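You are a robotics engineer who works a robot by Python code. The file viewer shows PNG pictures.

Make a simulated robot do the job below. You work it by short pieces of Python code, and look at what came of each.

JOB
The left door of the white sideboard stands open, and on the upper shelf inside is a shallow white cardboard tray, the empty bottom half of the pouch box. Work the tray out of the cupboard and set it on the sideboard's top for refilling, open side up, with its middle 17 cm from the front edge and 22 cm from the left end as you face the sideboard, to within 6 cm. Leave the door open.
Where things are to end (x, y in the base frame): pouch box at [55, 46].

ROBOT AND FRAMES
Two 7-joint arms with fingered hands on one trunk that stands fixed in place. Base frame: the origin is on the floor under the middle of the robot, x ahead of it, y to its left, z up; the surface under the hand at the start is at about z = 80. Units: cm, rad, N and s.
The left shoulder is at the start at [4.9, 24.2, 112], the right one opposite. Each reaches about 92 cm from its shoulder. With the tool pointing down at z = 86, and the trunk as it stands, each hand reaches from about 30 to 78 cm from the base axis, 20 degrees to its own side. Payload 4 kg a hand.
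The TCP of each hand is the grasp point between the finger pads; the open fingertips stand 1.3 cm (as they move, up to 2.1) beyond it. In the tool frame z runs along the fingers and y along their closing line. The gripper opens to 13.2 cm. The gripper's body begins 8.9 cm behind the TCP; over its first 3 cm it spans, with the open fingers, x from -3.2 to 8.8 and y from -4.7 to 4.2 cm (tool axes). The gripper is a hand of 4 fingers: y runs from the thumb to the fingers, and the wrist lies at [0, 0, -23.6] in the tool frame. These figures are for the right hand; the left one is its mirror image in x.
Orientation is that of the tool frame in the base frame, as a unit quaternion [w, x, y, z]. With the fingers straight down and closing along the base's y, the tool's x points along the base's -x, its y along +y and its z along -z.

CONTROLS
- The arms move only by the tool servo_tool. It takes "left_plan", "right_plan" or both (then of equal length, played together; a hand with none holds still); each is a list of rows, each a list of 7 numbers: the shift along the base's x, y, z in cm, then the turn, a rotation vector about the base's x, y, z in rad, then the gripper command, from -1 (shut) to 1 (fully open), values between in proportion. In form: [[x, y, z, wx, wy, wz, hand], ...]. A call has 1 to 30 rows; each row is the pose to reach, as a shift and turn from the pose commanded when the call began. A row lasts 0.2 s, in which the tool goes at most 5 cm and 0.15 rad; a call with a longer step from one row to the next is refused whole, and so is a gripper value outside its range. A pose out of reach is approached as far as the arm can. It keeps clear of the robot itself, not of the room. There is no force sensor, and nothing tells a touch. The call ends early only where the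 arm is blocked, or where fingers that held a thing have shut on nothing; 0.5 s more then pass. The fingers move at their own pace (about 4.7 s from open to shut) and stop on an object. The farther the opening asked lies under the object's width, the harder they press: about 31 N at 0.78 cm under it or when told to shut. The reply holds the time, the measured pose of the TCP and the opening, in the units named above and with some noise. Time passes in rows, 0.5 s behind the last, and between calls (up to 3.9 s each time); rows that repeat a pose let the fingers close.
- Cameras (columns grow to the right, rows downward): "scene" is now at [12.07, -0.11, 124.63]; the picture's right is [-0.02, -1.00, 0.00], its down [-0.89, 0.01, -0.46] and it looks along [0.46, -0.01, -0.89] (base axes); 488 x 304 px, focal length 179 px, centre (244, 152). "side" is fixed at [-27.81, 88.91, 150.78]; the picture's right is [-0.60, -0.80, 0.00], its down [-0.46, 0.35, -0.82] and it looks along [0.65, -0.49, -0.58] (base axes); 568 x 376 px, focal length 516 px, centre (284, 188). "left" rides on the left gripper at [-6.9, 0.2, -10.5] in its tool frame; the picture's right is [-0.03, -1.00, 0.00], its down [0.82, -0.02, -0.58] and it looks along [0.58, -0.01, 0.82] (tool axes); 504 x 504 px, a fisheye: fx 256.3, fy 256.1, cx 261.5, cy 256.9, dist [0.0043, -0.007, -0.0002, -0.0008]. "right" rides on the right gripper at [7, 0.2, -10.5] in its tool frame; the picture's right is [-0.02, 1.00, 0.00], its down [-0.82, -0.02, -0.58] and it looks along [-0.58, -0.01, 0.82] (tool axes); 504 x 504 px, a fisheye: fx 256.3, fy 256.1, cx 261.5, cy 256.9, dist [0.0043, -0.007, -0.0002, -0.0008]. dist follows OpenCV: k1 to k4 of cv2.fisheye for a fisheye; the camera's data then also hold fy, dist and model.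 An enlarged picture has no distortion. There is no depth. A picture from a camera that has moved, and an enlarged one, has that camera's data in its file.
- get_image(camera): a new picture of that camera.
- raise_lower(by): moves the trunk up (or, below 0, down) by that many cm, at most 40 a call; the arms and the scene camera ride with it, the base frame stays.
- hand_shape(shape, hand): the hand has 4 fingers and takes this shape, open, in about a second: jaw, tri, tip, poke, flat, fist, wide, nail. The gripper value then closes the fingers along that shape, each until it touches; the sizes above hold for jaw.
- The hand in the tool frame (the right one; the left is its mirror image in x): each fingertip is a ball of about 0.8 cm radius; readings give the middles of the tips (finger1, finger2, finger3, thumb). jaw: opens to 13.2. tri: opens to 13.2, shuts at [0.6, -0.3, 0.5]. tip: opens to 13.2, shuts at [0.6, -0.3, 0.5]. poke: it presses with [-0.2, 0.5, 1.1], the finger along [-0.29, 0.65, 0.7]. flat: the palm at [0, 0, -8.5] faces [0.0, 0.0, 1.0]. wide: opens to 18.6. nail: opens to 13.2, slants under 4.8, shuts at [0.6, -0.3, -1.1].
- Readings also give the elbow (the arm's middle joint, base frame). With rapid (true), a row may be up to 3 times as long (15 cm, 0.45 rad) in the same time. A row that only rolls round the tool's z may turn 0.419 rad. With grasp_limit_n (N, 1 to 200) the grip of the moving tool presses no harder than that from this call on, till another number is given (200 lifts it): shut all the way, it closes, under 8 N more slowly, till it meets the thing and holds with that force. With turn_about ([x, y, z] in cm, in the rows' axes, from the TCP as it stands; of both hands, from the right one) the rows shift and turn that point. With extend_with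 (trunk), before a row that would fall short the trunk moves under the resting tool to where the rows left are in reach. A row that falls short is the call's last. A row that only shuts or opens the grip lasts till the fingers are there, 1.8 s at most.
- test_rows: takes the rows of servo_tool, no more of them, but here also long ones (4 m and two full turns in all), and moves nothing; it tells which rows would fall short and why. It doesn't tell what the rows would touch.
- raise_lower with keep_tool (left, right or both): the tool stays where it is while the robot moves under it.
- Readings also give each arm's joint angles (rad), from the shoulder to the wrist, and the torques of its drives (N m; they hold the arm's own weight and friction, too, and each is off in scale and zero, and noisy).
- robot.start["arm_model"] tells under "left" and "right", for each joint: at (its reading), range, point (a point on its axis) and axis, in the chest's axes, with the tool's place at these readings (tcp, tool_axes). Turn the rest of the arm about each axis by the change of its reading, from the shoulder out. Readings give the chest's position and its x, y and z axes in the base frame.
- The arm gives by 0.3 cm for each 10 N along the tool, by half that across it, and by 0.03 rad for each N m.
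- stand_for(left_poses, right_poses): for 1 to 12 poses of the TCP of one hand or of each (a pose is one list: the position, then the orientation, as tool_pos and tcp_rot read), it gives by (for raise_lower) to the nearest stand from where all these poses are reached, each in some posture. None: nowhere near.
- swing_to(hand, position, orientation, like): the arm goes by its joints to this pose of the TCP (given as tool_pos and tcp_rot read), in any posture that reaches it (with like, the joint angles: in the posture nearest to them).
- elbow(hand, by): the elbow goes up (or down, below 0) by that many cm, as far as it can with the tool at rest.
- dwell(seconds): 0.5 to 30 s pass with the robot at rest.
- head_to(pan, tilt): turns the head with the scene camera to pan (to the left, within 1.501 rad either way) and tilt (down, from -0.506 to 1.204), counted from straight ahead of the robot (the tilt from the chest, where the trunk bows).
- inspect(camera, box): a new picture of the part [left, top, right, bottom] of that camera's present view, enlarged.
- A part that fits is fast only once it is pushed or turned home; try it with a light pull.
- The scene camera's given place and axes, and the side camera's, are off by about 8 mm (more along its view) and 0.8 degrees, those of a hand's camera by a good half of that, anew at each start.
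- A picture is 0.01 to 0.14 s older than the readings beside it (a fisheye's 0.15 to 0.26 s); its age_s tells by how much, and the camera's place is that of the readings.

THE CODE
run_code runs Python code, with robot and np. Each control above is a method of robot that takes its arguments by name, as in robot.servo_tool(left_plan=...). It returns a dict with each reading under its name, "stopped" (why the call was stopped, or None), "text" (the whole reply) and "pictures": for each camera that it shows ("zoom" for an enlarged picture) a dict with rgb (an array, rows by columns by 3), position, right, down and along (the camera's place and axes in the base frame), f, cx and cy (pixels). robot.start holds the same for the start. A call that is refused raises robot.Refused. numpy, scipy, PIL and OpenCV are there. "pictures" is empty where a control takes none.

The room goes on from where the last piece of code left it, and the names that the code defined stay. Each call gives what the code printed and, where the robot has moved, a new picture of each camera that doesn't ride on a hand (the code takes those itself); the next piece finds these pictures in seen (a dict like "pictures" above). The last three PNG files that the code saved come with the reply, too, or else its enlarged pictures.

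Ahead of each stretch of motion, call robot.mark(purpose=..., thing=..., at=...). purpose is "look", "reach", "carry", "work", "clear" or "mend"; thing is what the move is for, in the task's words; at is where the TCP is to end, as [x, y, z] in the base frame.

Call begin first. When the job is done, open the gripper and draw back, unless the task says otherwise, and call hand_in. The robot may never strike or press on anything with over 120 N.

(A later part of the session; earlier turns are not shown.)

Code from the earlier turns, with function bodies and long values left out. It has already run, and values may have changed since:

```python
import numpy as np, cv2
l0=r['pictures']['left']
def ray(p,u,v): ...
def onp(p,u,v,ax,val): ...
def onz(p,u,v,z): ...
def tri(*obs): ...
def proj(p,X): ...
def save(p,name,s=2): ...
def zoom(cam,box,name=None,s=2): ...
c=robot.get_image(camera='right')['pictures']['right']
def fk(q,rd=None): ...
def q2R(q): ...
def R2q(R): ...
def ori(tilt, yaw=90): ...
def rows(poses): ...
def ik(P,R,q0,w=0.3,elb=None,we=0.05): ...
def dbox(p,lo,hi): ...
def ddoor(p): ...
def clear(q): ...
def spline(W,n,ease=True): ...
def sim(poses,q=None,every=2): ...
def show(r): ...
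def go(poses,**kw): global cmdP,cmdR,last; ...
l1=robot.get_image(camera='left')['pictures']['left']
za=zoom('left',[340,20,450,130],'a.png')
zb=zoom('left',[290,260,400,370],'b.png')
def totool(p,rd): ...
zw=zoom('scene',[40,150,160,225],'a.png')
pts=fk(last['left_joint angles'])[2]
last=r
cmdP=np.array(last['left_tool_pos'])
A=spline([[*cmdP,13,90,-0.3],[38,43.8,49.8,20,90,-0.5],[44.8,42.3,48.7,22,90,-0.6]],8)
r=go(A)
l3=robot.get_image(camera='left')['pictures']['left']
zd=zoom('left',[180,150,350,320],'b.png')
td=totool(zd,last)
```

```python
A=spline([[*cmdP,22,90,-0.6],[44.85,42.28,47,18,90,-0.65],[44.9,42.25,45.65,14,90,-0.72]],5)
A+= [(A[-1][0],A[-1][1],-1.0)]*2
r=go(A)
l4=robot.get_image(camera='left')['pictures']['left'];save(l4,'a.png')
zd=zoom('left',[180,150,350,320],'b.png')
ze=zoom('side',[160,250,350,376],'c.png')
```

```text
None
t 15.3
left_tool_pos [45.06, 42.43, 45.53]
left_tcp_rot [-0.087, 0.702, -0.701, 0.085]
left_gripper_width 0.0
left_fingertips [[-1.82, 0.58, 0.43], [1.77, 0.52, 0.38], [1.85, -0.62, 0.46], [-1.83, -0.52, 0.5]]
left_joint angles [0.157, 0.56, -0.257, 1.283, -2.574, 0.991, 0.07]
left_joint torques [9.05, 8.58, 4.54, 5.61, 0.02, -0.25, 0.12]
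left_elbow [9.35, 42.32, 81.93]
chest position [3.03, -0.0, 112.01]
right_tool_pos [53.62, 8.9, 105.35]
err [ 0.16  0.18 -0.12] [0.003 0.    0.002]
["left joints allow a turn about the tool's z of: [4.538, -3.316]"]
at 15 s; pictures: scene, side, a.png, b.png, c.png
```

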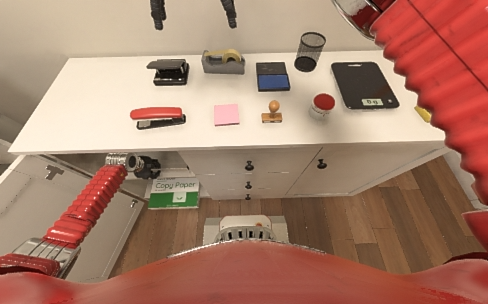

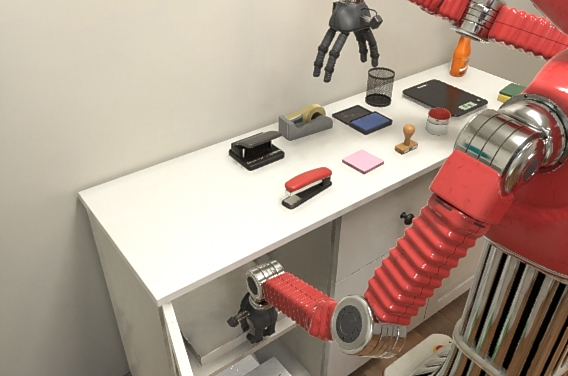

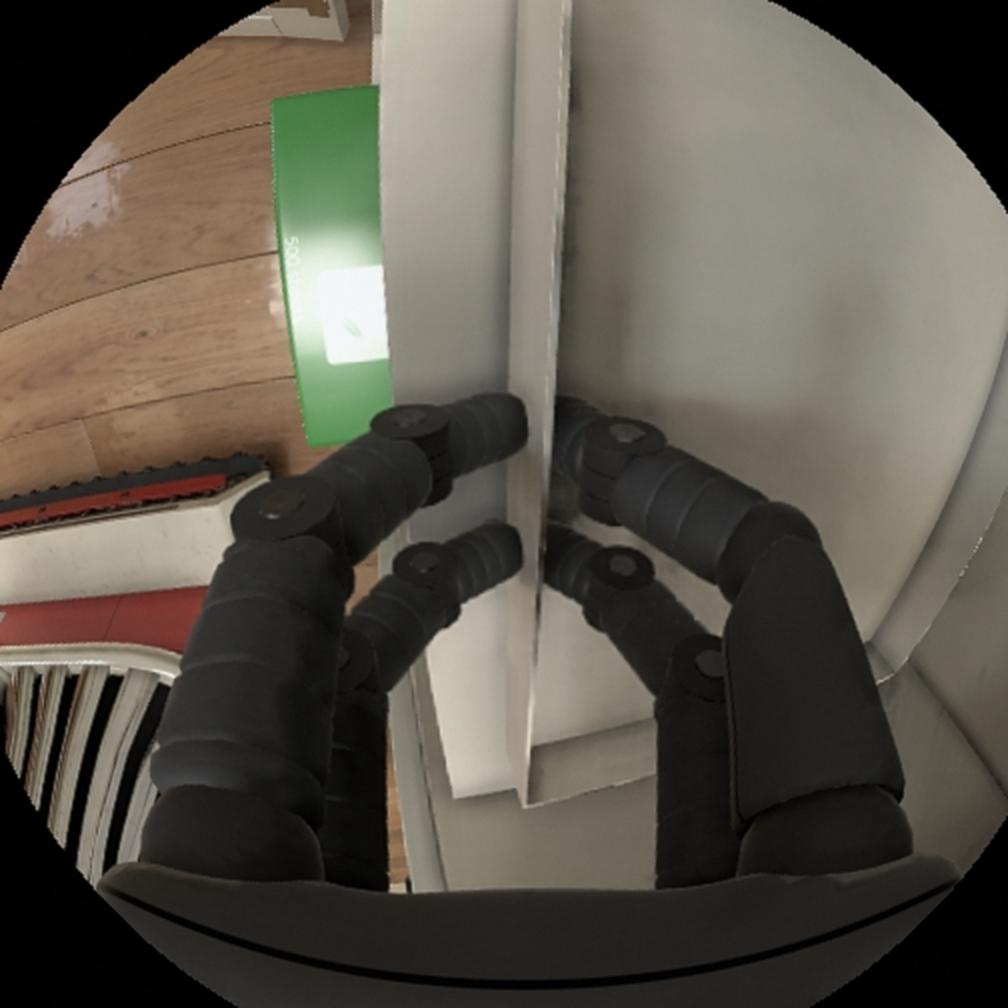

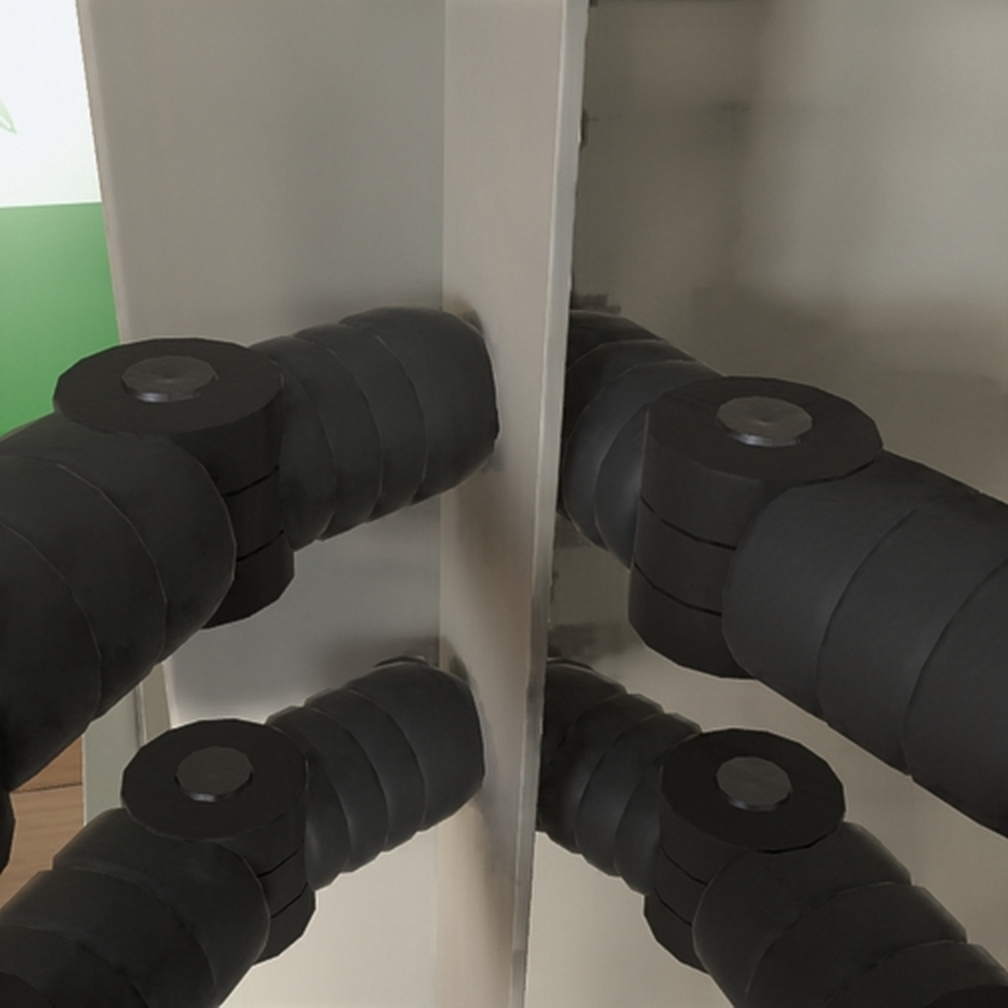

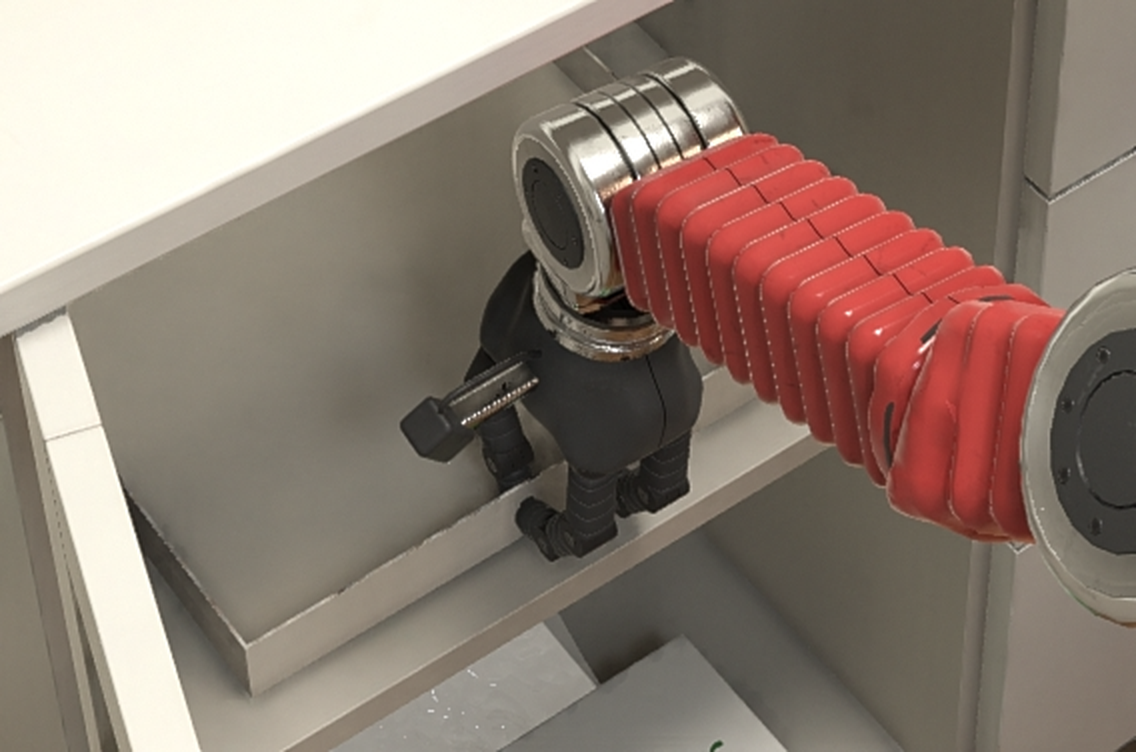

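```python
rd4=last
robot.mark(purpose='carry',thing='pouch box tray',at=[42.7,49.3,82])
A=spline([[*cmdP,14,90,-1],[42.5,42.4,47.3,17,90,-1],[37,43,49,19,90,-1]],8)
sim(A)
r=go(A)
l5=robot.get_image(camera='left')['pictures']['left'];save(l5,'a.png')
zd5=zoom('left',[180,150,350,320],'b.png')
ze5=zoom('side',[140,230,350,376],'c.png')
```

```text
[43.8 42.3 46.5] q [ 0.09  0.58 -0.23  1.37 -2.58  0.98  0.09] e0.00 elb [ 7. 43. 82.] wr [37. 42. 69.] [ 8.1 23.1 19.3]
[41.4 42.5 47.8] q [-0.03  0.62 -0.19  1.5  -2.58  0.96  0.13] e0.00 elb [ 4. 44. 83.] wr [34. 42. 70.] [ 8.4 22.9 19.5]
[38.6 42.8 48.7] q [-0.14  0.65 -0.14  1.6  -2.59  0.93  0.16] e0.00 elb [ 1. 45. 84.] wr [31. 43. 71.] [ 9.7 22.6 19.8]
[37. 43. 49.] q [-0.2   0.66 -0.12  1.64 -2.59  0.92  0.17] e0.00 elb [-1. 46. 84.] wr [29. 43. 71.] [10.8 22.4 20. ]
None
t 17.4
left_tool_pos [37.11, 43.06, 49.02]
left_tcp_rot [-0.119, 0.698, -0.697, 0.115]
left_gripper_width 0.0
left_fingertips [[-1.82, 0.58, 0.43], [1.77, 0.52, 0.38], [1.85, -0.62, 0.46], [-1.83, -0.52, 0.5]]
left_joint angles [-0.197, 0.66, -0.117, 1.642, -2.597, 0.923, 0.178]
left_joint torques [4.1, 8.64, 5.45, 6.15, -0.21, -0.37, 0.07]
left_elbow [-1.04, 46.06, 84.55]
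chest position [3.03, -0.0, 111.99]
right_tool_pos [53.6, 8.9, 105.36]
err [0.11 0.06 0.02] [ 0.005 -0.001  0.002]
["left joints allow a turn about the tool's z of: [4.538, -3.491]"]
at 17 s; pictures: scene, side, a.png, b.png, c.png
```

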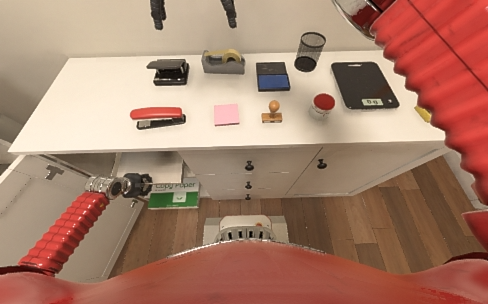

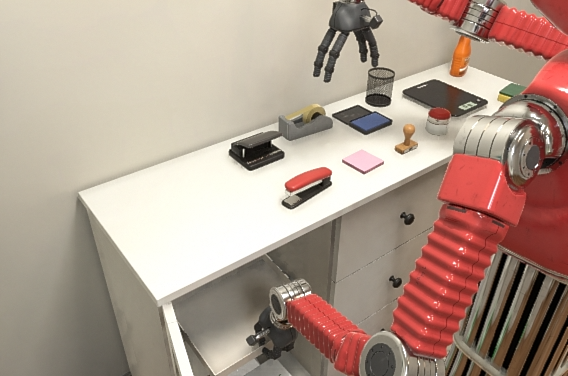

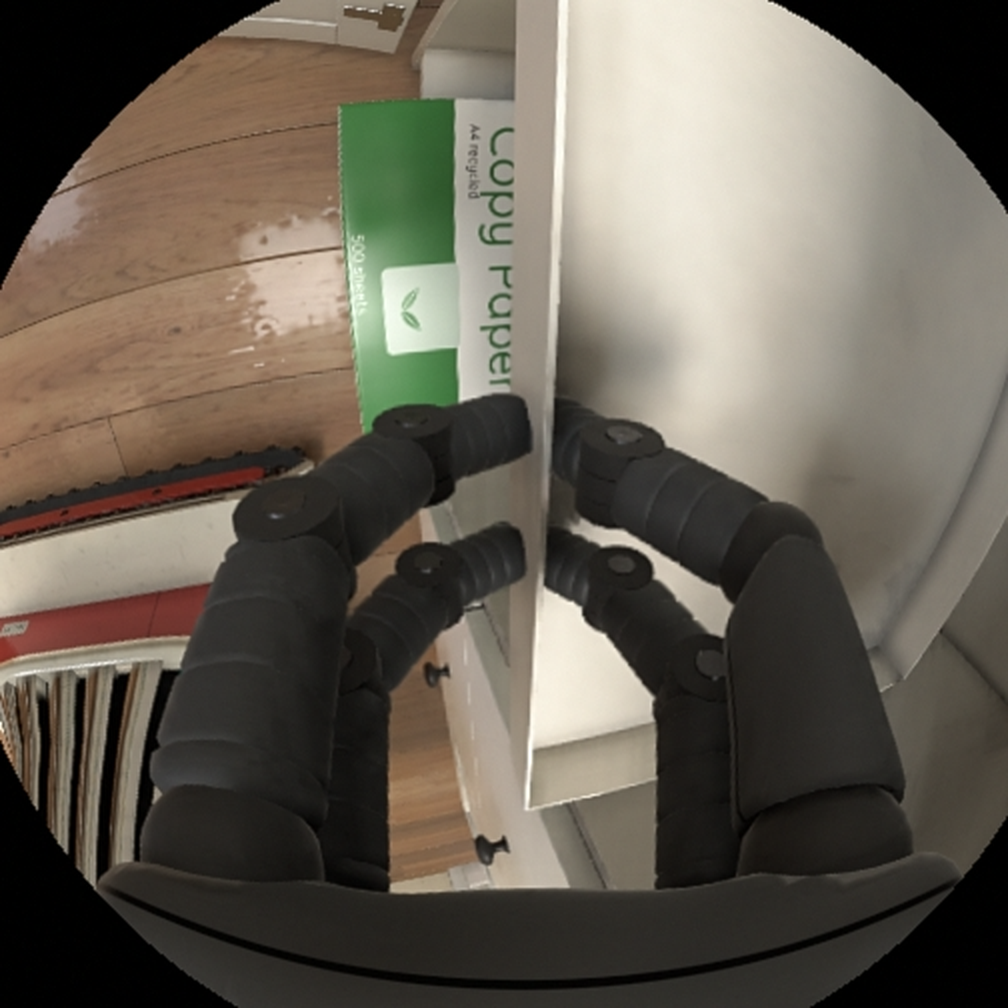

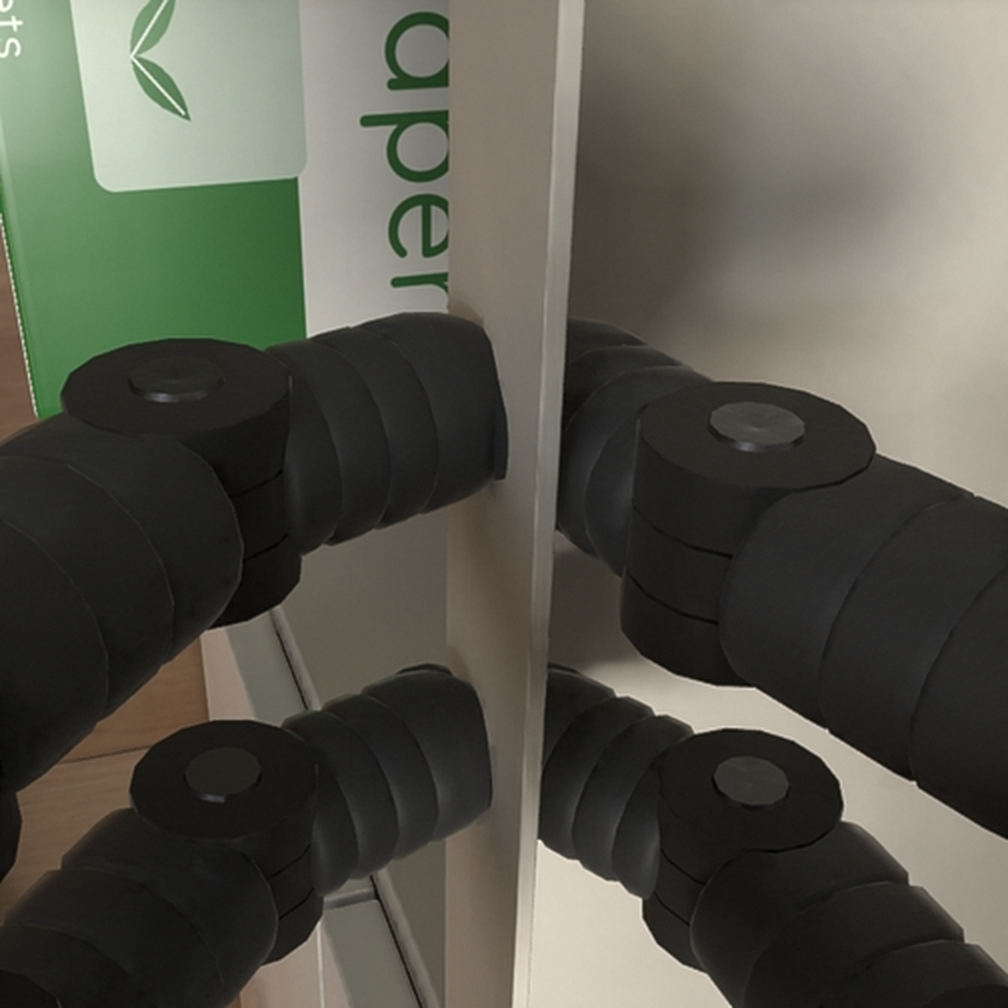

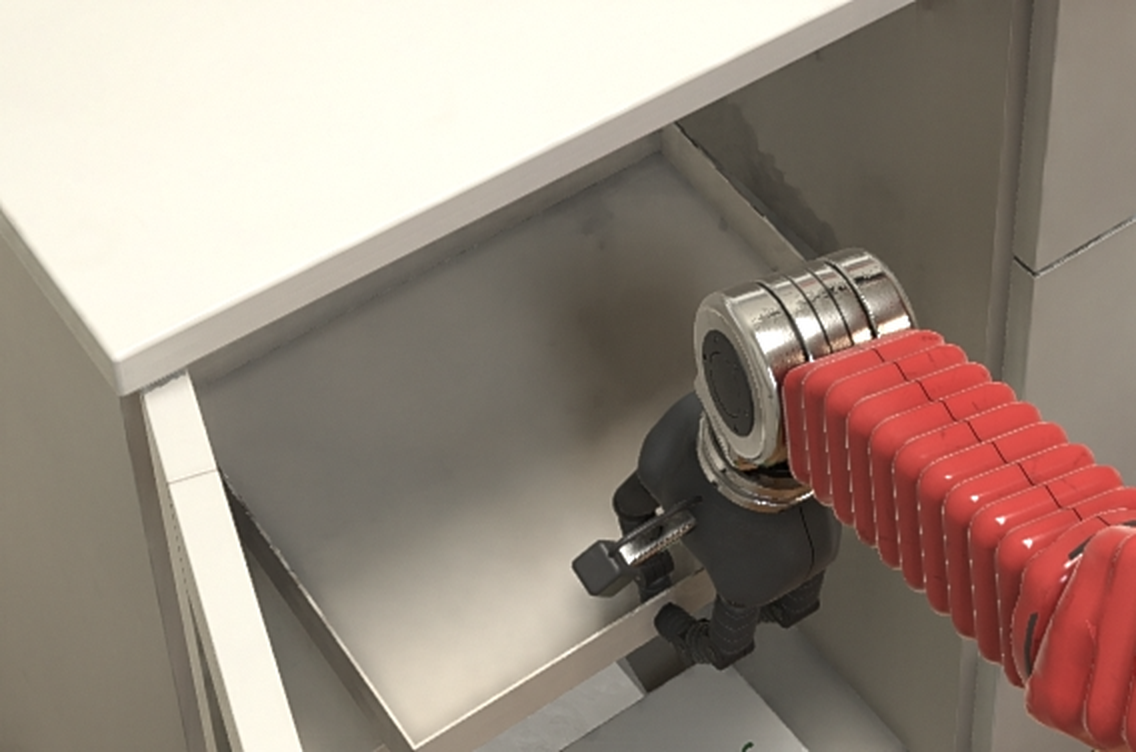

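```python
R4=q2R(rd4['left_tcp_rot']);P4=np.array(rd4['left_tool_pos'])
G=np.array([[x,y,z] for x in np.linspace(45,70,26) for y in (26.6,42,58.1) for z in (43.5,46.7)])
GT=R4.inv().apply(G-P4)
def trayclear(P,R):
    X=R.apply(GT)+P
    return np.round([dbox(X,[38,-70,77.8],[80,68,80]).min(),ddoor(X).min(),dbox(X,[38,-70,0],[80,23,80]).min(),dbox(X,[42,22,41.8],[76,66,43.6]).min(),dbox(X,[43,17,80],[70,32.4,87]).min()],1)
W=[[*cmdP,19,90,-1],[23,44,51,21,90,-1],[13,45,56.5,25,90,-1],[10,46,65,28,90,-1],[10,47.5,73,30,90,-1],[12,50.5,80,29,90,-1],[20,51.5,84.5,26,90,-1],[31,51.3,86.5,21,90,-1],[42.3,50.7,86,16,90,-1]]
A=spline(W,30)
print(robot.test_rows(left_plan=rows(A))['text'][:600])
sim(A,every=1)
for P,R,g in A: print(P.round(1),trayclear(P,R))
```

```text
every row is in reach
left fingertips at the last pose, as now bent (base frame): [[42.0, 52.7, 85.4], [42.1, 49.1, 85.4], [43.2, 49.1, 85.6], [43.1, 52.7, 85.7]]
[36.  43.1 49. ] q [-0.23  0.66 -0.11  1.66 -2.59  0.91  0.18] e0.00 elb [-2. 46. 84.] wr [28. 43. 71.] [11.7 22.4 20.2]
[33.9 43.2 49.1] q [-0.3   0.67 -0.08  1.7  -2.6   0.88  0.19] e0.00 elb [-3. 46. 85.] wr [26. 43. 71.] [13.5 22.6 20.6]
[30.9 43.4 49.4] q [-0.41  0.68 -0.04  1.76 -2.61  0.85  0.2 ] e0.00 elb [-6. 46. 86.] wr [23. 43. 72.] [16.2 23.1 21.6]
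[28.  43.6 49.9] q [-0.52  0.68  0.01  1.82 -2.62  0.8   0.21] e0.00 elb [-9. 47. 88.] wr [20. 44. 72.] [19.  23.6 22.9]
[25.1 43.8 50.5] q [-0.62  0.68  0.05  1.87 -2.63  0.75  0.21] e0.00 elb [-11.  47.  90.] wr [17. 44. 73.] [21.6 24.1 24.5]
[22.4 44.1 51.2] q [-0.72  0.67  0.1   1.91 -2.63  0.7   0.21] e0.00 elb [-13.  47.  91.] wr [14. 44. 73.] [24.2 24.6 26.2]
[19.4 44.3 52.2] q [-0.84  0.66  0.15  1.95 -2.64  0.64  0.2 ] e0.00 elb [-16.  46.  93.] wr [11. 44. 74.] [26.8 25.1 28.2]
[16.6 44.5 53.6] q [-0.96  0.64  0.21  2.   -2.64  0.57  0.19] e0.00 elb [-18.  46.  96.] wr [ 7. 45. 75.] [29.2 25.6 30.4]
[14.2 44.8 55.3] q [-1.07  0.63  0.26  2.05 -2.63  0.5   0.18] e0.00 elb [-20.  46.  99.] wr [ 4. 45. 77.] [31.  25.9 32.3]
[12.5 45.1 57.2] q [-1.15  0.57  0.34  2.09 -2.55  0.48  0.06] e0.00 elb [-22.  44. 100.] wr [ 2. 45. 79.] [31.8 26.  33.7]
[11.2 45.4 59.8] q [-1.15  0.36  0.49  2.15 -2.3   0.6  -0.31] e0.01 elb [-25.  38.  99.] wr [ 1. 45. 81.] [32.  26.1 34.9]
[10.3 45.7 62.8] q [-1.15  0.22  0.62  2.22 -2.16  0.71 -0.51] e0.00 elb [-27.  34.  99.] wr [-1. 46. 84.] [31.5 26.  35.9]
[10.  46.1 65.7] q [-1.15  0.14  0.72  2.28 -2.08  0.81 -0.59] e0.00 elb [-27.  31.  99.] wr [-1. 46. 87.] [30.5 25.7 36.3]
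[10.  46.6 68.6] q [-1.15  0.09  0.82  2.34 -2.01  0.89 -0.64] e0.00 elb [-28.  30.  99.] wr [-2. 47. 89.] [29.5 25.2 36.6]
[10.  47.2 71.6] q [-1.15  0.06  0.92  2.38 -1.93  0.96 -0.65] e0.00 elb [-28.  29. 100.] wr [-2. 47. 92.] [28.7 24.7 37. ]
[10.1 48.  74.4] q [-1.15  0.06  1.02  2.42 -1.87  1.04 -0.64] e0.00 elb [-28.  29. 100.] wr [-2. 48. 95.] [28.1 23.8 37.5]
[10.8 49.3 77.3] q [-1.15  0.11  1.12  2.44 -1.81  1.1  -0.59] e0.00 elb [-28.  31. 100.] wr [-1. 49. 98.] [27.2 22.4 37.9]
[11.8 50.4 79.7] q [-1.15  0.17  1.2   2.45 -1.76  1.16 -0.52] e0.00 elb [-27.  33. 100.] wr [  0.  50. 100.] [26.2 21.1 37.9]
[13.5 50.9 81.5] q [-1.15  0.25  1.24  2.47 -1.75  1.19 -0.42] e0.00 elb [-27.  36. 101.] wr [  2.  51. 102.] [24.5 20.5 37.2]
[16.2 51.3 83.1] q [-1.14  0.36  1.27  2.48 -1.76  1.24 -0.29] e0.00 elb [-25.  40. 101.] wr [  5.  51. 104.] [22.  19.8 35.8]
[19.2 51.5 84.3] q [-1.12  0.49  1.28  2.47 -1.78  1.28 -0.16] e0.00 elb [-23.  44. 101.] wr [  9.  51. 105.] [19.3 19.2 34.4]
[22.  51.5 85. ] q [-1.1   0.61  1.27  2.46 -1.8   1.31 -0.05] e0.00 elb [-20.  47. 101.] wr [ 12.  51. 106.] [16.8 18.8 33.1]
[24.8 51.4 85.7] q [-1.07  0.74  1.26  2.43 -1.81  1.34  0.06] e0.00 elb [-17.  50. 102.] wr [ 15.  51. 107.] [14.4 18.5 31.9]
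[27.7 51.4 86.3] q [-1.05  0.87  1.24  2.39 -1.82  1.36  0.15] e0.00 elb [-14.  53. 103.] wr [ 19.  51. 108.] [12.  18.1 30.8]
[30.7 51.3 86.5] q [-1.04  0.99  1.21  2.34 -1.82  1.36  0.22] e0.00 elb [-10.  55. 104.] wr [ 22.  51. 109.] [ 9.8 17.7 30. ]
[33.5 51.2 86.5] q [-1.03  1.11  1.17  2.28 -1.81  1.36  0.28] e0.00 elb [ -7.  57. 105.] wr [ 26.  51. 109.] [ 7.9 17.1 29.3]
[36.5 51.1 86.4] q [-1.02  1.23  1.14  2.21 -1.8   1.34  0.33] e0.00 elb [ -3.  58. 107.] wr [ 29.  51. 109.] [ 6.6 16.7 28.8]
[39.4 50.9 86.3] q [-1.02  1.34  1.11  2.13 -1.78  1.31  0.37] e0.00 elb [  1.  59. 108.] wr [ 32.  51. 109.] [ 6.3 16.8 28.6]
[41.3 50.8 86.1] q [-1.02  1.42  1.09  2.07 -1.76  1.29  0.38] e0.00 elb [  3.  60. 110.] wr [ 35.  51. 109.] [ 6.1 17.1 28.4]
[42.3 50.7 86. ] q [-1.03  1.46  1.08  2.04 -1.75  1.28  0.39] e0.00 elb [  4.  60. 110.] wr [ 36.  51. 109.] [ 6.  17.3 28.3]
[36.  43.1 49. ] [25.4  6.7  4.2  3.9 27.6]
[33.9 43.2 49.1] [25.2  6.5  4.3  4.2 27.4]
[30.9 43.4 49.4] [24.7  6.4  4.5  4.8 26.9]
[28.  43.6 49.9] [24.1  6.1  4.7  5.7 26.3]
[25.1 43.8 50.5] [23.2  5.9  4.9  6.7 25.4]
[22.4 44.1 51.2] [22.3  5.7  5.2  7.9 24.5]
[19.4 44.3 52.2] [20.9  5.5  5.4  9.6 23.1]
[16.6 44.5 53.6] [19.1  5.2  5.7 11.8 21.4]
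[14.2 44.8 55.3] [16.9  5.   5.9 14.4 19.6]
[12.5 45.1 57.2] [14.6  4.7  6.2 17.1 17.9]
[11.2 45.4 59.8] [11.8  4.7  6.8 20.4 15.7]
[10.3 45.7 62.8] [ 8.9  4.7  7.5 24.  13.5]
[10.  46.1 65.7] [ 6.3  4.4  8.  27.2 11.5]
[10.  46.6 68.6] [ 4.5  3.9  8.4 30.5 10. ]
[10.  47.2 71.6] [ 3.7  3.4  9.  33.6  9.2]
[10.1 48.  74.4] [ 3.3  2.9  9.7 36.3  8.4]
[10.8 49.3 77.3] [ 3.3  3.5 11.  38.8  7.8]
[11.8 50.4 79.7] [ 4.5  4.  12.4 40.6  6.9]
[13.5 50.9 81.5] [ 5.5  4.6 13.3 41.8  5.5]
[16.2 51.3 83.1] [ 6.   4.9 13.8 42.3  3.7]
[19.2 51.5 84.3] [ 6.1  5.1 14.1 42.5  3.2]
[22.  51.5 85. ] [ 6.   5.5 14.  42.5  3.2]
[24.8 51.4 85.7] [ 5.9  5.9 13.9 42.4  3.2]
[27.7 51.4 86.3] [ 5.7  6.3 13.8 42.3  3.1]
[30.7 51.3 86.5] [ 5.3  6.4 13.6 41.9  3. ]
[33.5 51.2 86.5] [ 4.8  6.4 13.3 41.5  2.9]
[36.5 51.1 86.4] [ 4.5  6.4 13.1 41.1  2.8]
[39.4 50.9 86.3] [ 4.2  6.5 12.8 40.7  2.6]
[41.3 50.8 86.1] [ 4.   7.  12.6 40.5  2.5]
[42.3 50.7 86. ] [ 3.9  7.4 12.5 40.3  2.4]
at 17 s; pictures: scene, side
```

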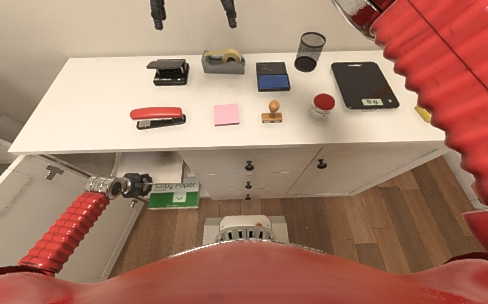

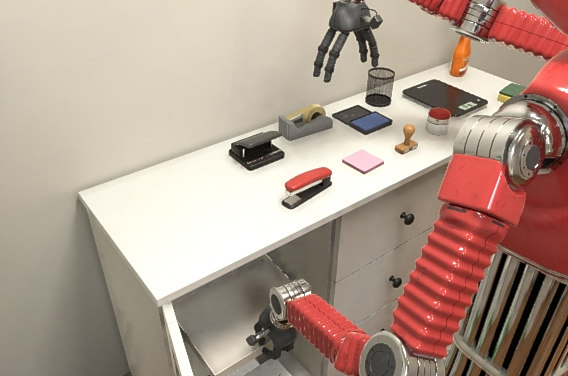

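```python
A=spline([[*cmdP,19,90,-1],[23,44,51.5,19,90,-1],[13.5,45,57.5,20,90,-1],[10,46,68,24,90,-1]],16)
B=spline([[10,46,68,24,90,-1],[10,47.8,74.5,28,90,-1],[12,50.7,80.5,28,90,-1],[20,51.7,84.8,25,90,-1],[31,51.3,86.5,21,90,-1],[42.3,50.5,85.5,16,90,-1]],19)
print(robot.test_rows(left_plan=rows(A+B[::2]))['text'][:100])
q=sim(A);sim(B,q)
print(np.min([trayclear(P,R) for P,R,g in A+B],axis=0))
r=go(A)
l6=robot.get_image(camera='left')['pictures']['left'];save(l6,'a.png')
zd6=zoom('left',[180,150,350,320],'b.png')
```

```text
every row is in reach
left fingertips at the last pose, as now bent (base frame): [[42.0, 52.5, 84.9
[34.3 43.2 49.1] q [-0.29  0.67 -0.09  1.7  -2.6   0.89  0.19] e0.00 elb [-3. 46. 85.] wr [27. 43. 71.] [13.1 22.6 20.5]
[29.  43.5 49.9] q [-0.47  0.69 -0.01  1.8  -2.61  0.84  0.21] e0.00 elb [-8. 47. 87.] wr [21. 44. 72.] [17.6 23.4 22.4]
[24.  43.9 51.2] q [-0.66  0.7   0.07  1.9  -2.62  0.78  0.22] e0.00 elb [-12.  47.  90.] wr [16. 44. 74.] [21.9 24.3 25.2]
[19.  44.4 53.1] q [-0.85  0.69  0.17  1.99 -2.62  0.71  0.22] e0.00 elb [-16.  47.  94.] wr [11. 44. 75.] [26.  25.1 28.6]
[14.6 44.8 56.2] q [-1.07  0.67  0.28  2.1  -2.6   0.64  0.2 ] e0.00 elb [-19.  47.  99.] wr [ 7. 45. 78.] [29.3 25.8 32. ]
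[12.  45.3 60.1] q [-1.15  0.47  0.47  2.2  -2.43  0.71 -0.08] e0.01 elb [-24.  42. 100.] wr [ 4. 45. 82.] [30.6 26.  34.2]
[10.3 45.8 65.1] q [-1.15  0.23  0.68  2.31 -2.22  0.88 -0.41] e0.00 elb [-27.  34.  99.] wr [ 1. 46. 87.] [30.4 25.9 35.8]
[10. 46. 68.] q [-1.15  0.15  0.78  2.37 -2.13  0.95 -0.49] e0.00 elb [-27.  32.  99.] wr [ 0. 46. 90.] [29.7 25.8 36.2]
[10.  46.6 70.6] q [-1.15  0.1   0.88  2.4  -2.03  0.99 -0.56] e0.00 elb [-28.  30.  99.] wr [-0. 47. 92.] [28.9 25.2 36.6]
[10.1 48.2 75.6] q [-1.15  0.09  1.06  2.44 -1.87  1.1  -0.59] e0.00 elb [-28.  30. 100.] wr [-1. 48. 96.] [28.  23.6 37.6]
[11.8 50.6 80.2] q [-1.15  0.19  1.22  2.45 -1.76  1.19 -0.49] e0.00 elb [-27.  34. 101.] wr [  1.  51. 101.] [26.2 21.  38. ]
[15.8 51.5 83.3] q [-1.14  0.36  1.29  2.47 -1.75  1.25 -0.29] e0.00 elb [-25.  40. 101.] wr [  5.  51. 104.] [22.4 19.8 36.2]
[21.1 51.7 85.1] q [-1.11  0.6   1.29  2.46 -1.79  1.32 -0.07] e0.00 elb [-21.  47. 102.] wr [ 11.  52. 107.] [17.6 18.9 33.7]
[26.4 51.5 86.1] q [-1.07  0.82  1.26  2.41 -1.81  1.36  0.11] e0.00 elb [-15.  52. 103.] wr [ 17.  52. 108.] [13.1 18.3 31.4]
[31.7 51.3 86.5] q [-1.04  1.04  1.2   2.32 -1.82  1.36  0.25] e0.00 elb [ -9.  56. 105.] wr [ 23.  51. 109.] [ 9.  17.5 29.7]
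[37.  50.9 86.3] q [-1.02  1.25  1.13  2.2  -1.8   1.33  0.34] e0.00 elb [ -2.  59. 107.] wr [ 30.  51. 109.] [ 6.3 16.7 28.6]
[41.4 50.6 85.7] q [-1.03  1.42  1.08  2.07 -1.76  1.28  0.39] e0.00 elb [  3.  60. 110.] wr [ 35.  51. 108.] [ 5.7 17.  28.2]
[3.2 2.8 4.2 3.9 2.2]
None
t 21.2
left_tool_pos [10.15, 46.25, 68.1]
left_tcp_rot [-0.149, 0.692, -0.691, 0.147]
left_gripper_width 0.0
left_fingertips [[-1.82, 0.58, 0.43], [1.77, 0.52, 0.38], [1.85, -0.62, 0.46], [-1.85, -0.48, 0.33]]
left_joint angles [-1.164, 0.164, 0.784, 2.367, -2.128, 0.935, -0.475]
left_joint torques [-9.4, 2.26, 5.45, 4.77, 0.15, -0.58, 0.03]
left_elbow [-27.62, 32.31, 99.9]
chest position [2.98, 0.01, 112.0]
right_tool_pos [53.56, 8.92, 105.39]
err [0.15 0.25 0.1 ] [ 0.002 -0.003  0.002]
["left joints allow a turn about the tool's z of: [2.443, -2.618]"]
at 21 s; pictures: scene, side, a.png, b.png
```

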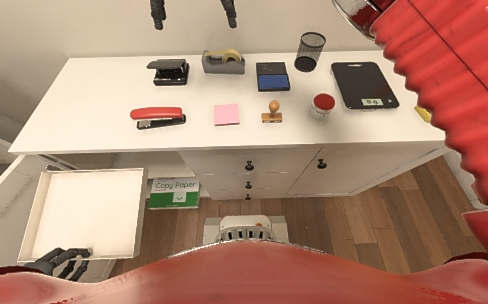

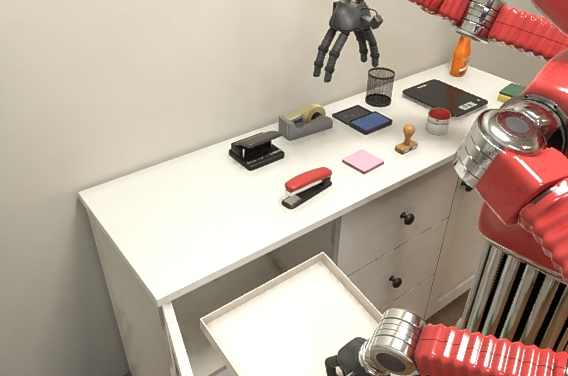

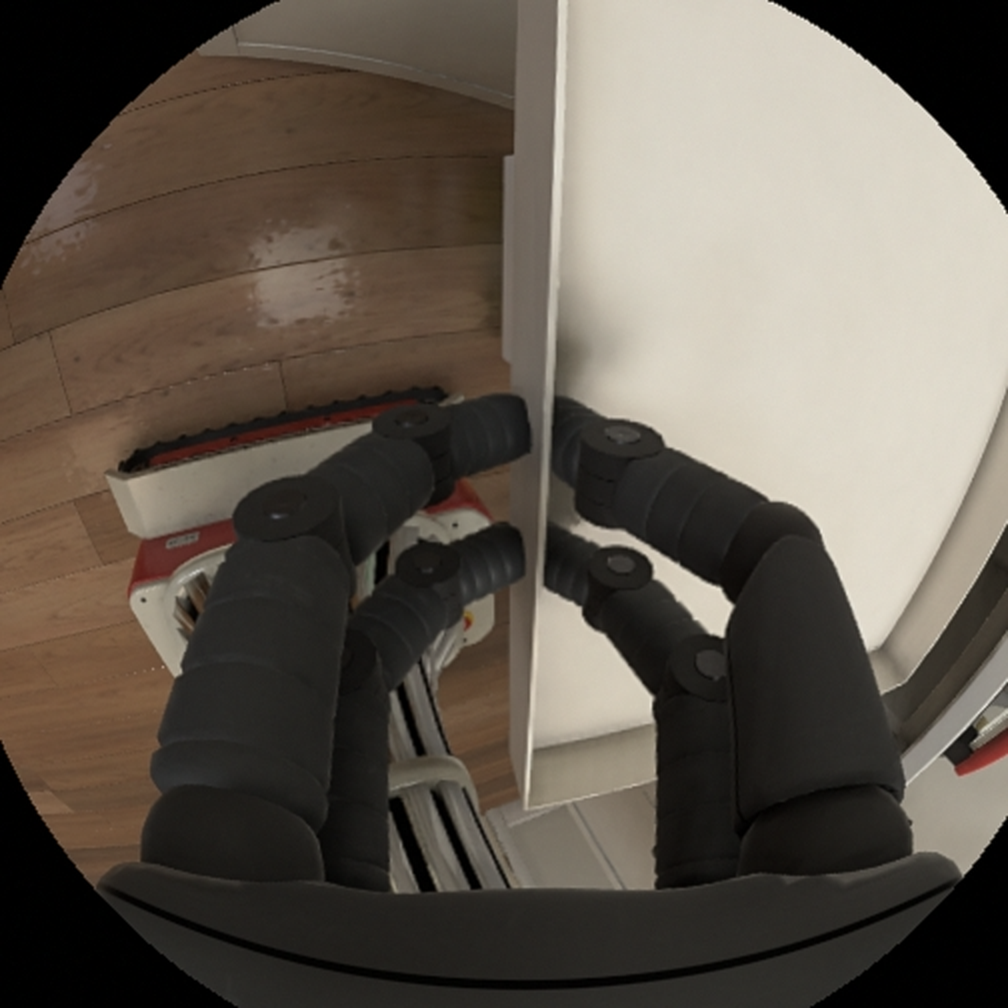

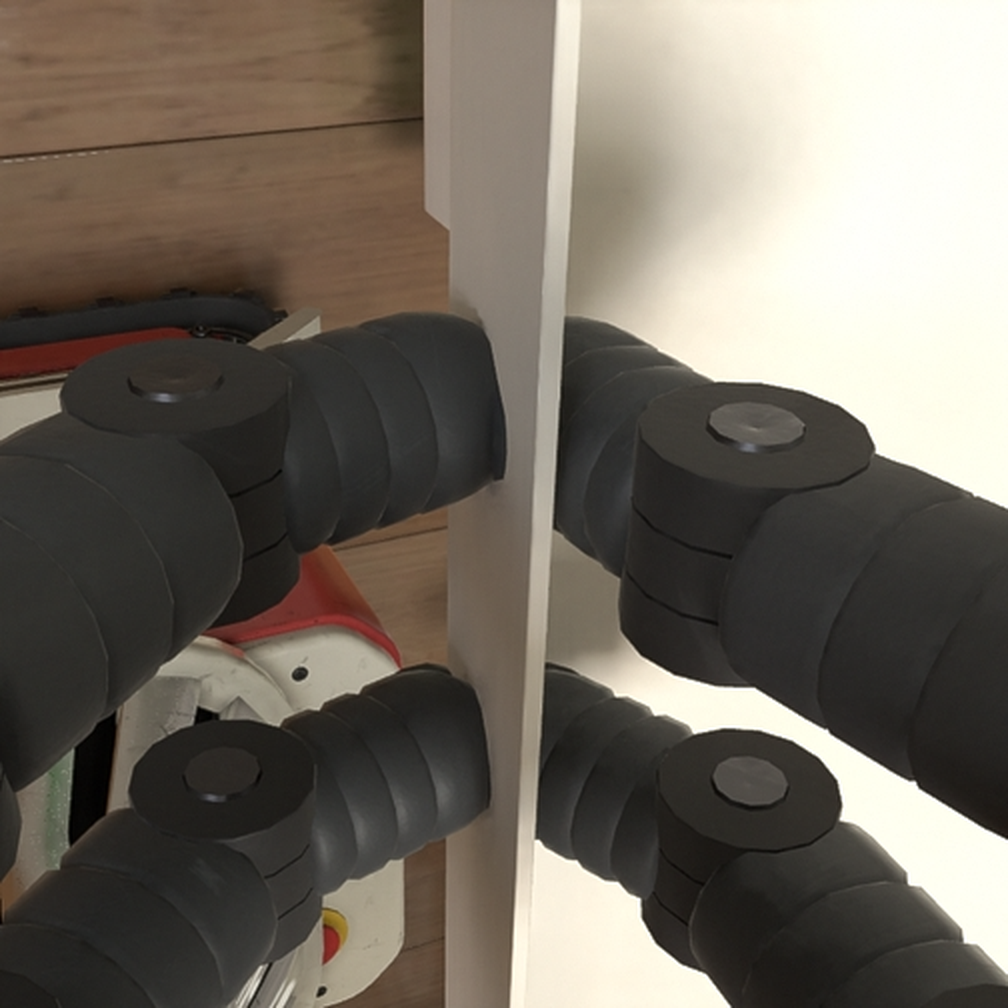

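```python
BL=tri((seen['side'],200,319),(seen['scene'],42,171));BR=tri((seen['side'],324,252),(seen['scene'],143,168))
print(BL,BR)
Rn=q2R(last['left_tcp_rot']);print(Rn.apply(GT[[-1,-5]])+last['left_tool_pos'])
if BL[0][0]<35.5 and BR[0][0]<35.5 and BL[0][1]<63.2:
    r=go(B)
    l7=robot.get_image(camera='left')['pictures']['left'];save(l7,'a.png')
    zs7=zoom('scene',[0,40,200,165],'b.png')
    ze7=zoom('side',[70,110,370,310],'c.png')
```

```text
(array([34.01, 62.36, 73.16]), [0.66, 0.66]) (array([34.4 , 31.2 , 73.19]), [0.56, 0.56])
[[34.494 61.914 73.664]
 [34.487 30.414 73.658]]
None
t 25.3
left_tool_pos [42.31, 50.76, 85.63]
left_tcp_rot [-0.102, 0.702, -0.698, 0.098]
left_gripper_width 0.0
left_fingertips [[-1.82, 0.58, 0.43], [1.77, 0.52, 0.38], [1.74, -0.55, 0.45], [-1.85, -0.48, 0.33]]
left_joint angles [-0.443, 1.367, 0.578, 2.049, -1.824, 1.396, 0.372]
left_joint torques [6.69, 12.18, 9.22, 1.76, -0.26, -0.31, -0.01]
left_elbow [4.08, 59.28, 106.08]
chest position [3.1, -0.05, 111.98]
right_tool_pos [53.63, 8.9, 105.34]
err [0.01 0.26 0.13] [ 0.005 -0.005  0.006]
["left joints allow a turn about the tool's z of: [3.316, -2.793]"]
at 25 s; pictures: scene, side, a.png, b.png, c.png
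```

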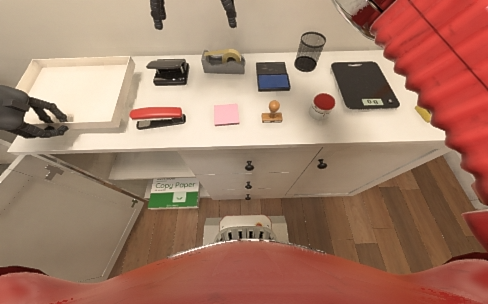

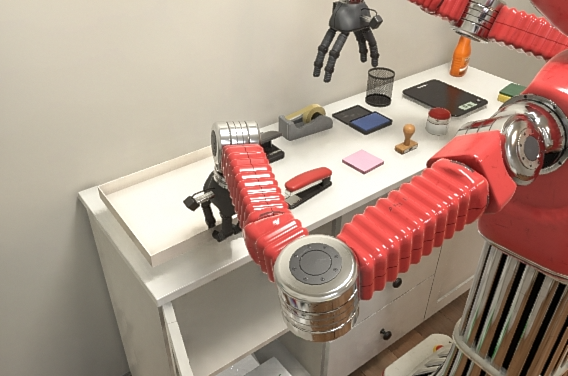

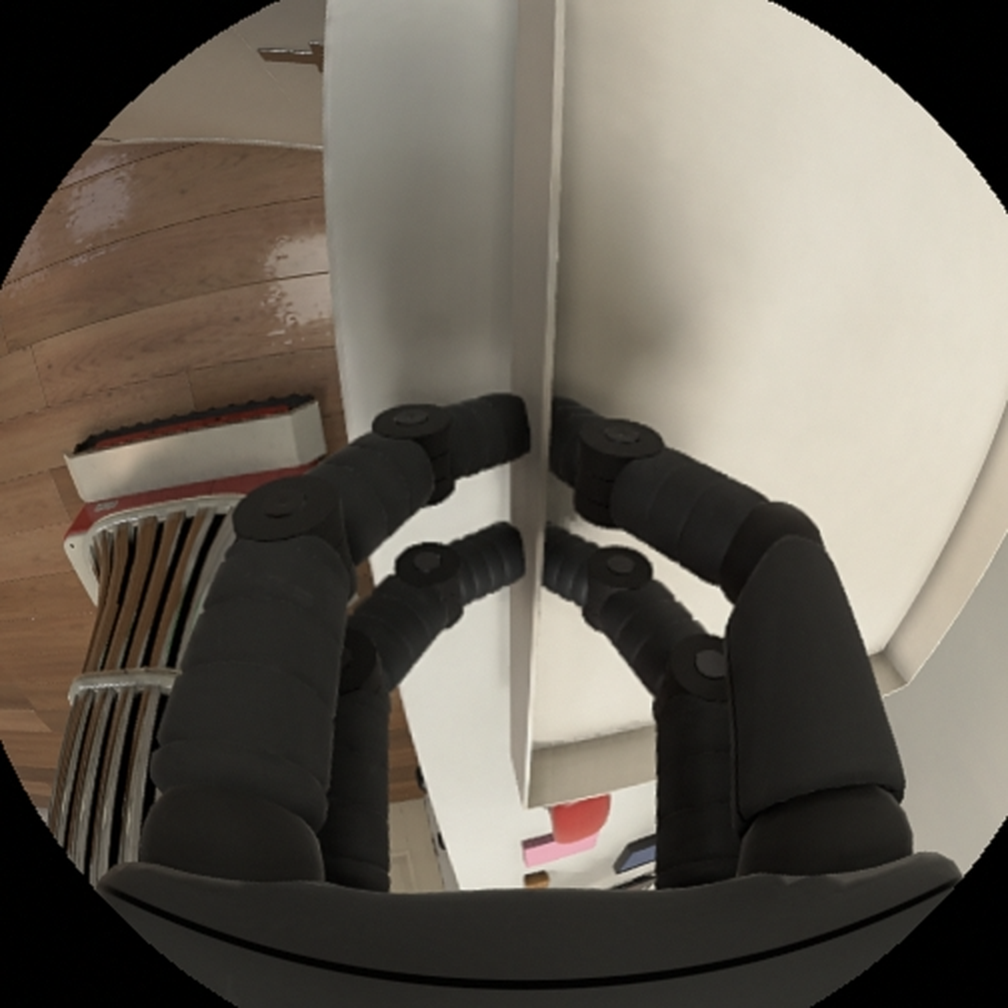

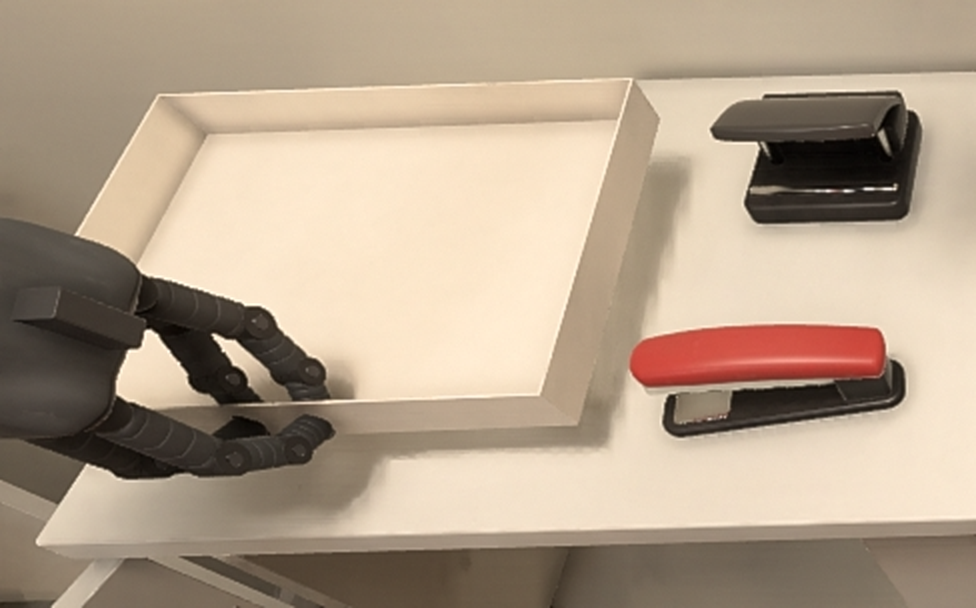

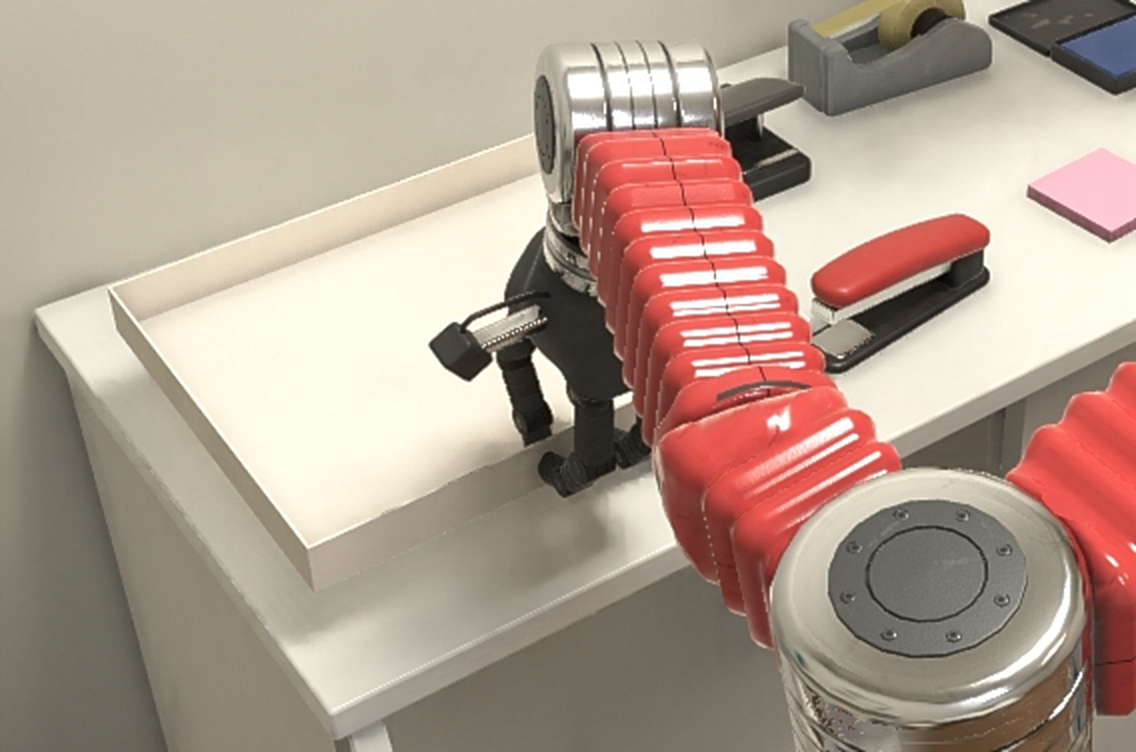

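```python
print('tray FR bot',onz(zs7,579/2,425/2,83.6),'top',onz(zs7,541/2,395/2,86.7),'BR',onz(zs7,660/2,119/2,84.7))
print('stapler base',onz(zs7,663/2,428/2,80.8),onz(zs7,668/2,396/2,80.8),'tip',onz(zs7,630/2,362/2,85),onz(zs7,636/2,378/2,84.3),'punch',onz(zs7,745/2,203/2,82),onz(zs7,711/2,130/2,88))
for z in (79,79.5,80,80.5): print(z,onz(l7,338/2,300/2,z),onz(l0,260,177,z),onz(l1,858/2,330/2,z),onz(c,560/2,78/2,z))
print('front edge scene',onz(zs7,579/2,530/2,80),'corner',onz(zs7,37/2,542/2,80),onz(ze7,332/2,713/2,80))
print('FL',tri((ze7,309/2,548/2),(zs7,541/2,395/2))[1],onz(ze7,309/2,548/2,86.7))
```

```text
tray FR bot [41.791 34.233 83.6  ] top [41.556 34.291 86.7  ] BR [66.895 35.633 84.7  ]
stapler base [43.515 31.383 80.8  ] [45.942 31.707 80.8  ] tip [45.169 31.477 85.   ] [44.566 31.358 84.3  ] punch [61.622 29.807 82.   ] [61.249 29.174 88.   ]
79 [38.04  54.652 79.   ] [37.821 48.933 79.   ] [38.951 44.169 79.   ] [37.837 11.684 79.   ]
79.5 [38.074 54.741 79.5  ] [37.977 48.935 79.5  ] [38.565 44.479 79.5  ] [37.957 11.649 79.5  ]
80 [38.108 54.829 80.   ] [38.134 48.936 80.   ] [38.18  44.789 80.   ] [38.077 11.613 80.   ]
80.5 [38.143 54.918 80.5  ] [38.291 48.937 80.5  ] [37.794 45.1   80.5  ] [38.197 11.578 80.5  ]
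front edge scene [36.915 34.961 80.   ] corner [36.625 66.1   80.   ] [37.891 68.734 80.   ]
FL [2.99, 2.99] [42.032 66.944 86.7  ]
at 25 s; pictures: none, as the robot has not moved
```

```python
robot.mark(purpose='carry',thing='pouch box tray',at=[42.5,49.5,81.9])
A=[(np.array([42.3,50.5,85.5])+np.array([0.2*s,-1.25*min(1,1.4*s),-3.68*s]),ori(16-3.2*min(1,1.15*s)),-1.0) for s in (0.12,0.35,0.6,0.8,0.93,1)]
r=go(A)
l8=robot.get_image(camera='left')['pictures']['left'];save(l8,'a.png')
zs8=zoom('scene',[0,40,200,165],'b.png')
ze8=zoom('side',[70,110,370,310],'c.png')
```

```text
None
t 27.0
left_tool_pos [42.57, 49.46, 81.87]
left_tcp_rot [-0.084, 0.705, -0.7, 0.078]
left_gripper_width 0.0
left_fingertips [[-1.82, 0.58, 0.43], [1.77, 0.52, 0.38], [1.74, -0.55, 0.45], [-1.85, -0.48, 0.33]]
left_joint angles [-0.461, 1.484, 0.426, 2.021, -1.806, 1.262, 0.445]
left_joint torques [5.76, 10.88, 6.69, 1.7, 0.3, -0.2, -0.02]
left_elbow [6.28, 59.79, 108.77]
chest position [3.06, -0.07, 111.99]
right_tool_pos [53.6, 8.88, 105.36]
err [0.07 0.21 0.05] [ 0.008 -0.006  0.008]
["left joints allow a turn about the tool's z of: [3.316, -2.618]"]
at 27 s; pictures: scene, side, a.png, b.png, c.png
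```

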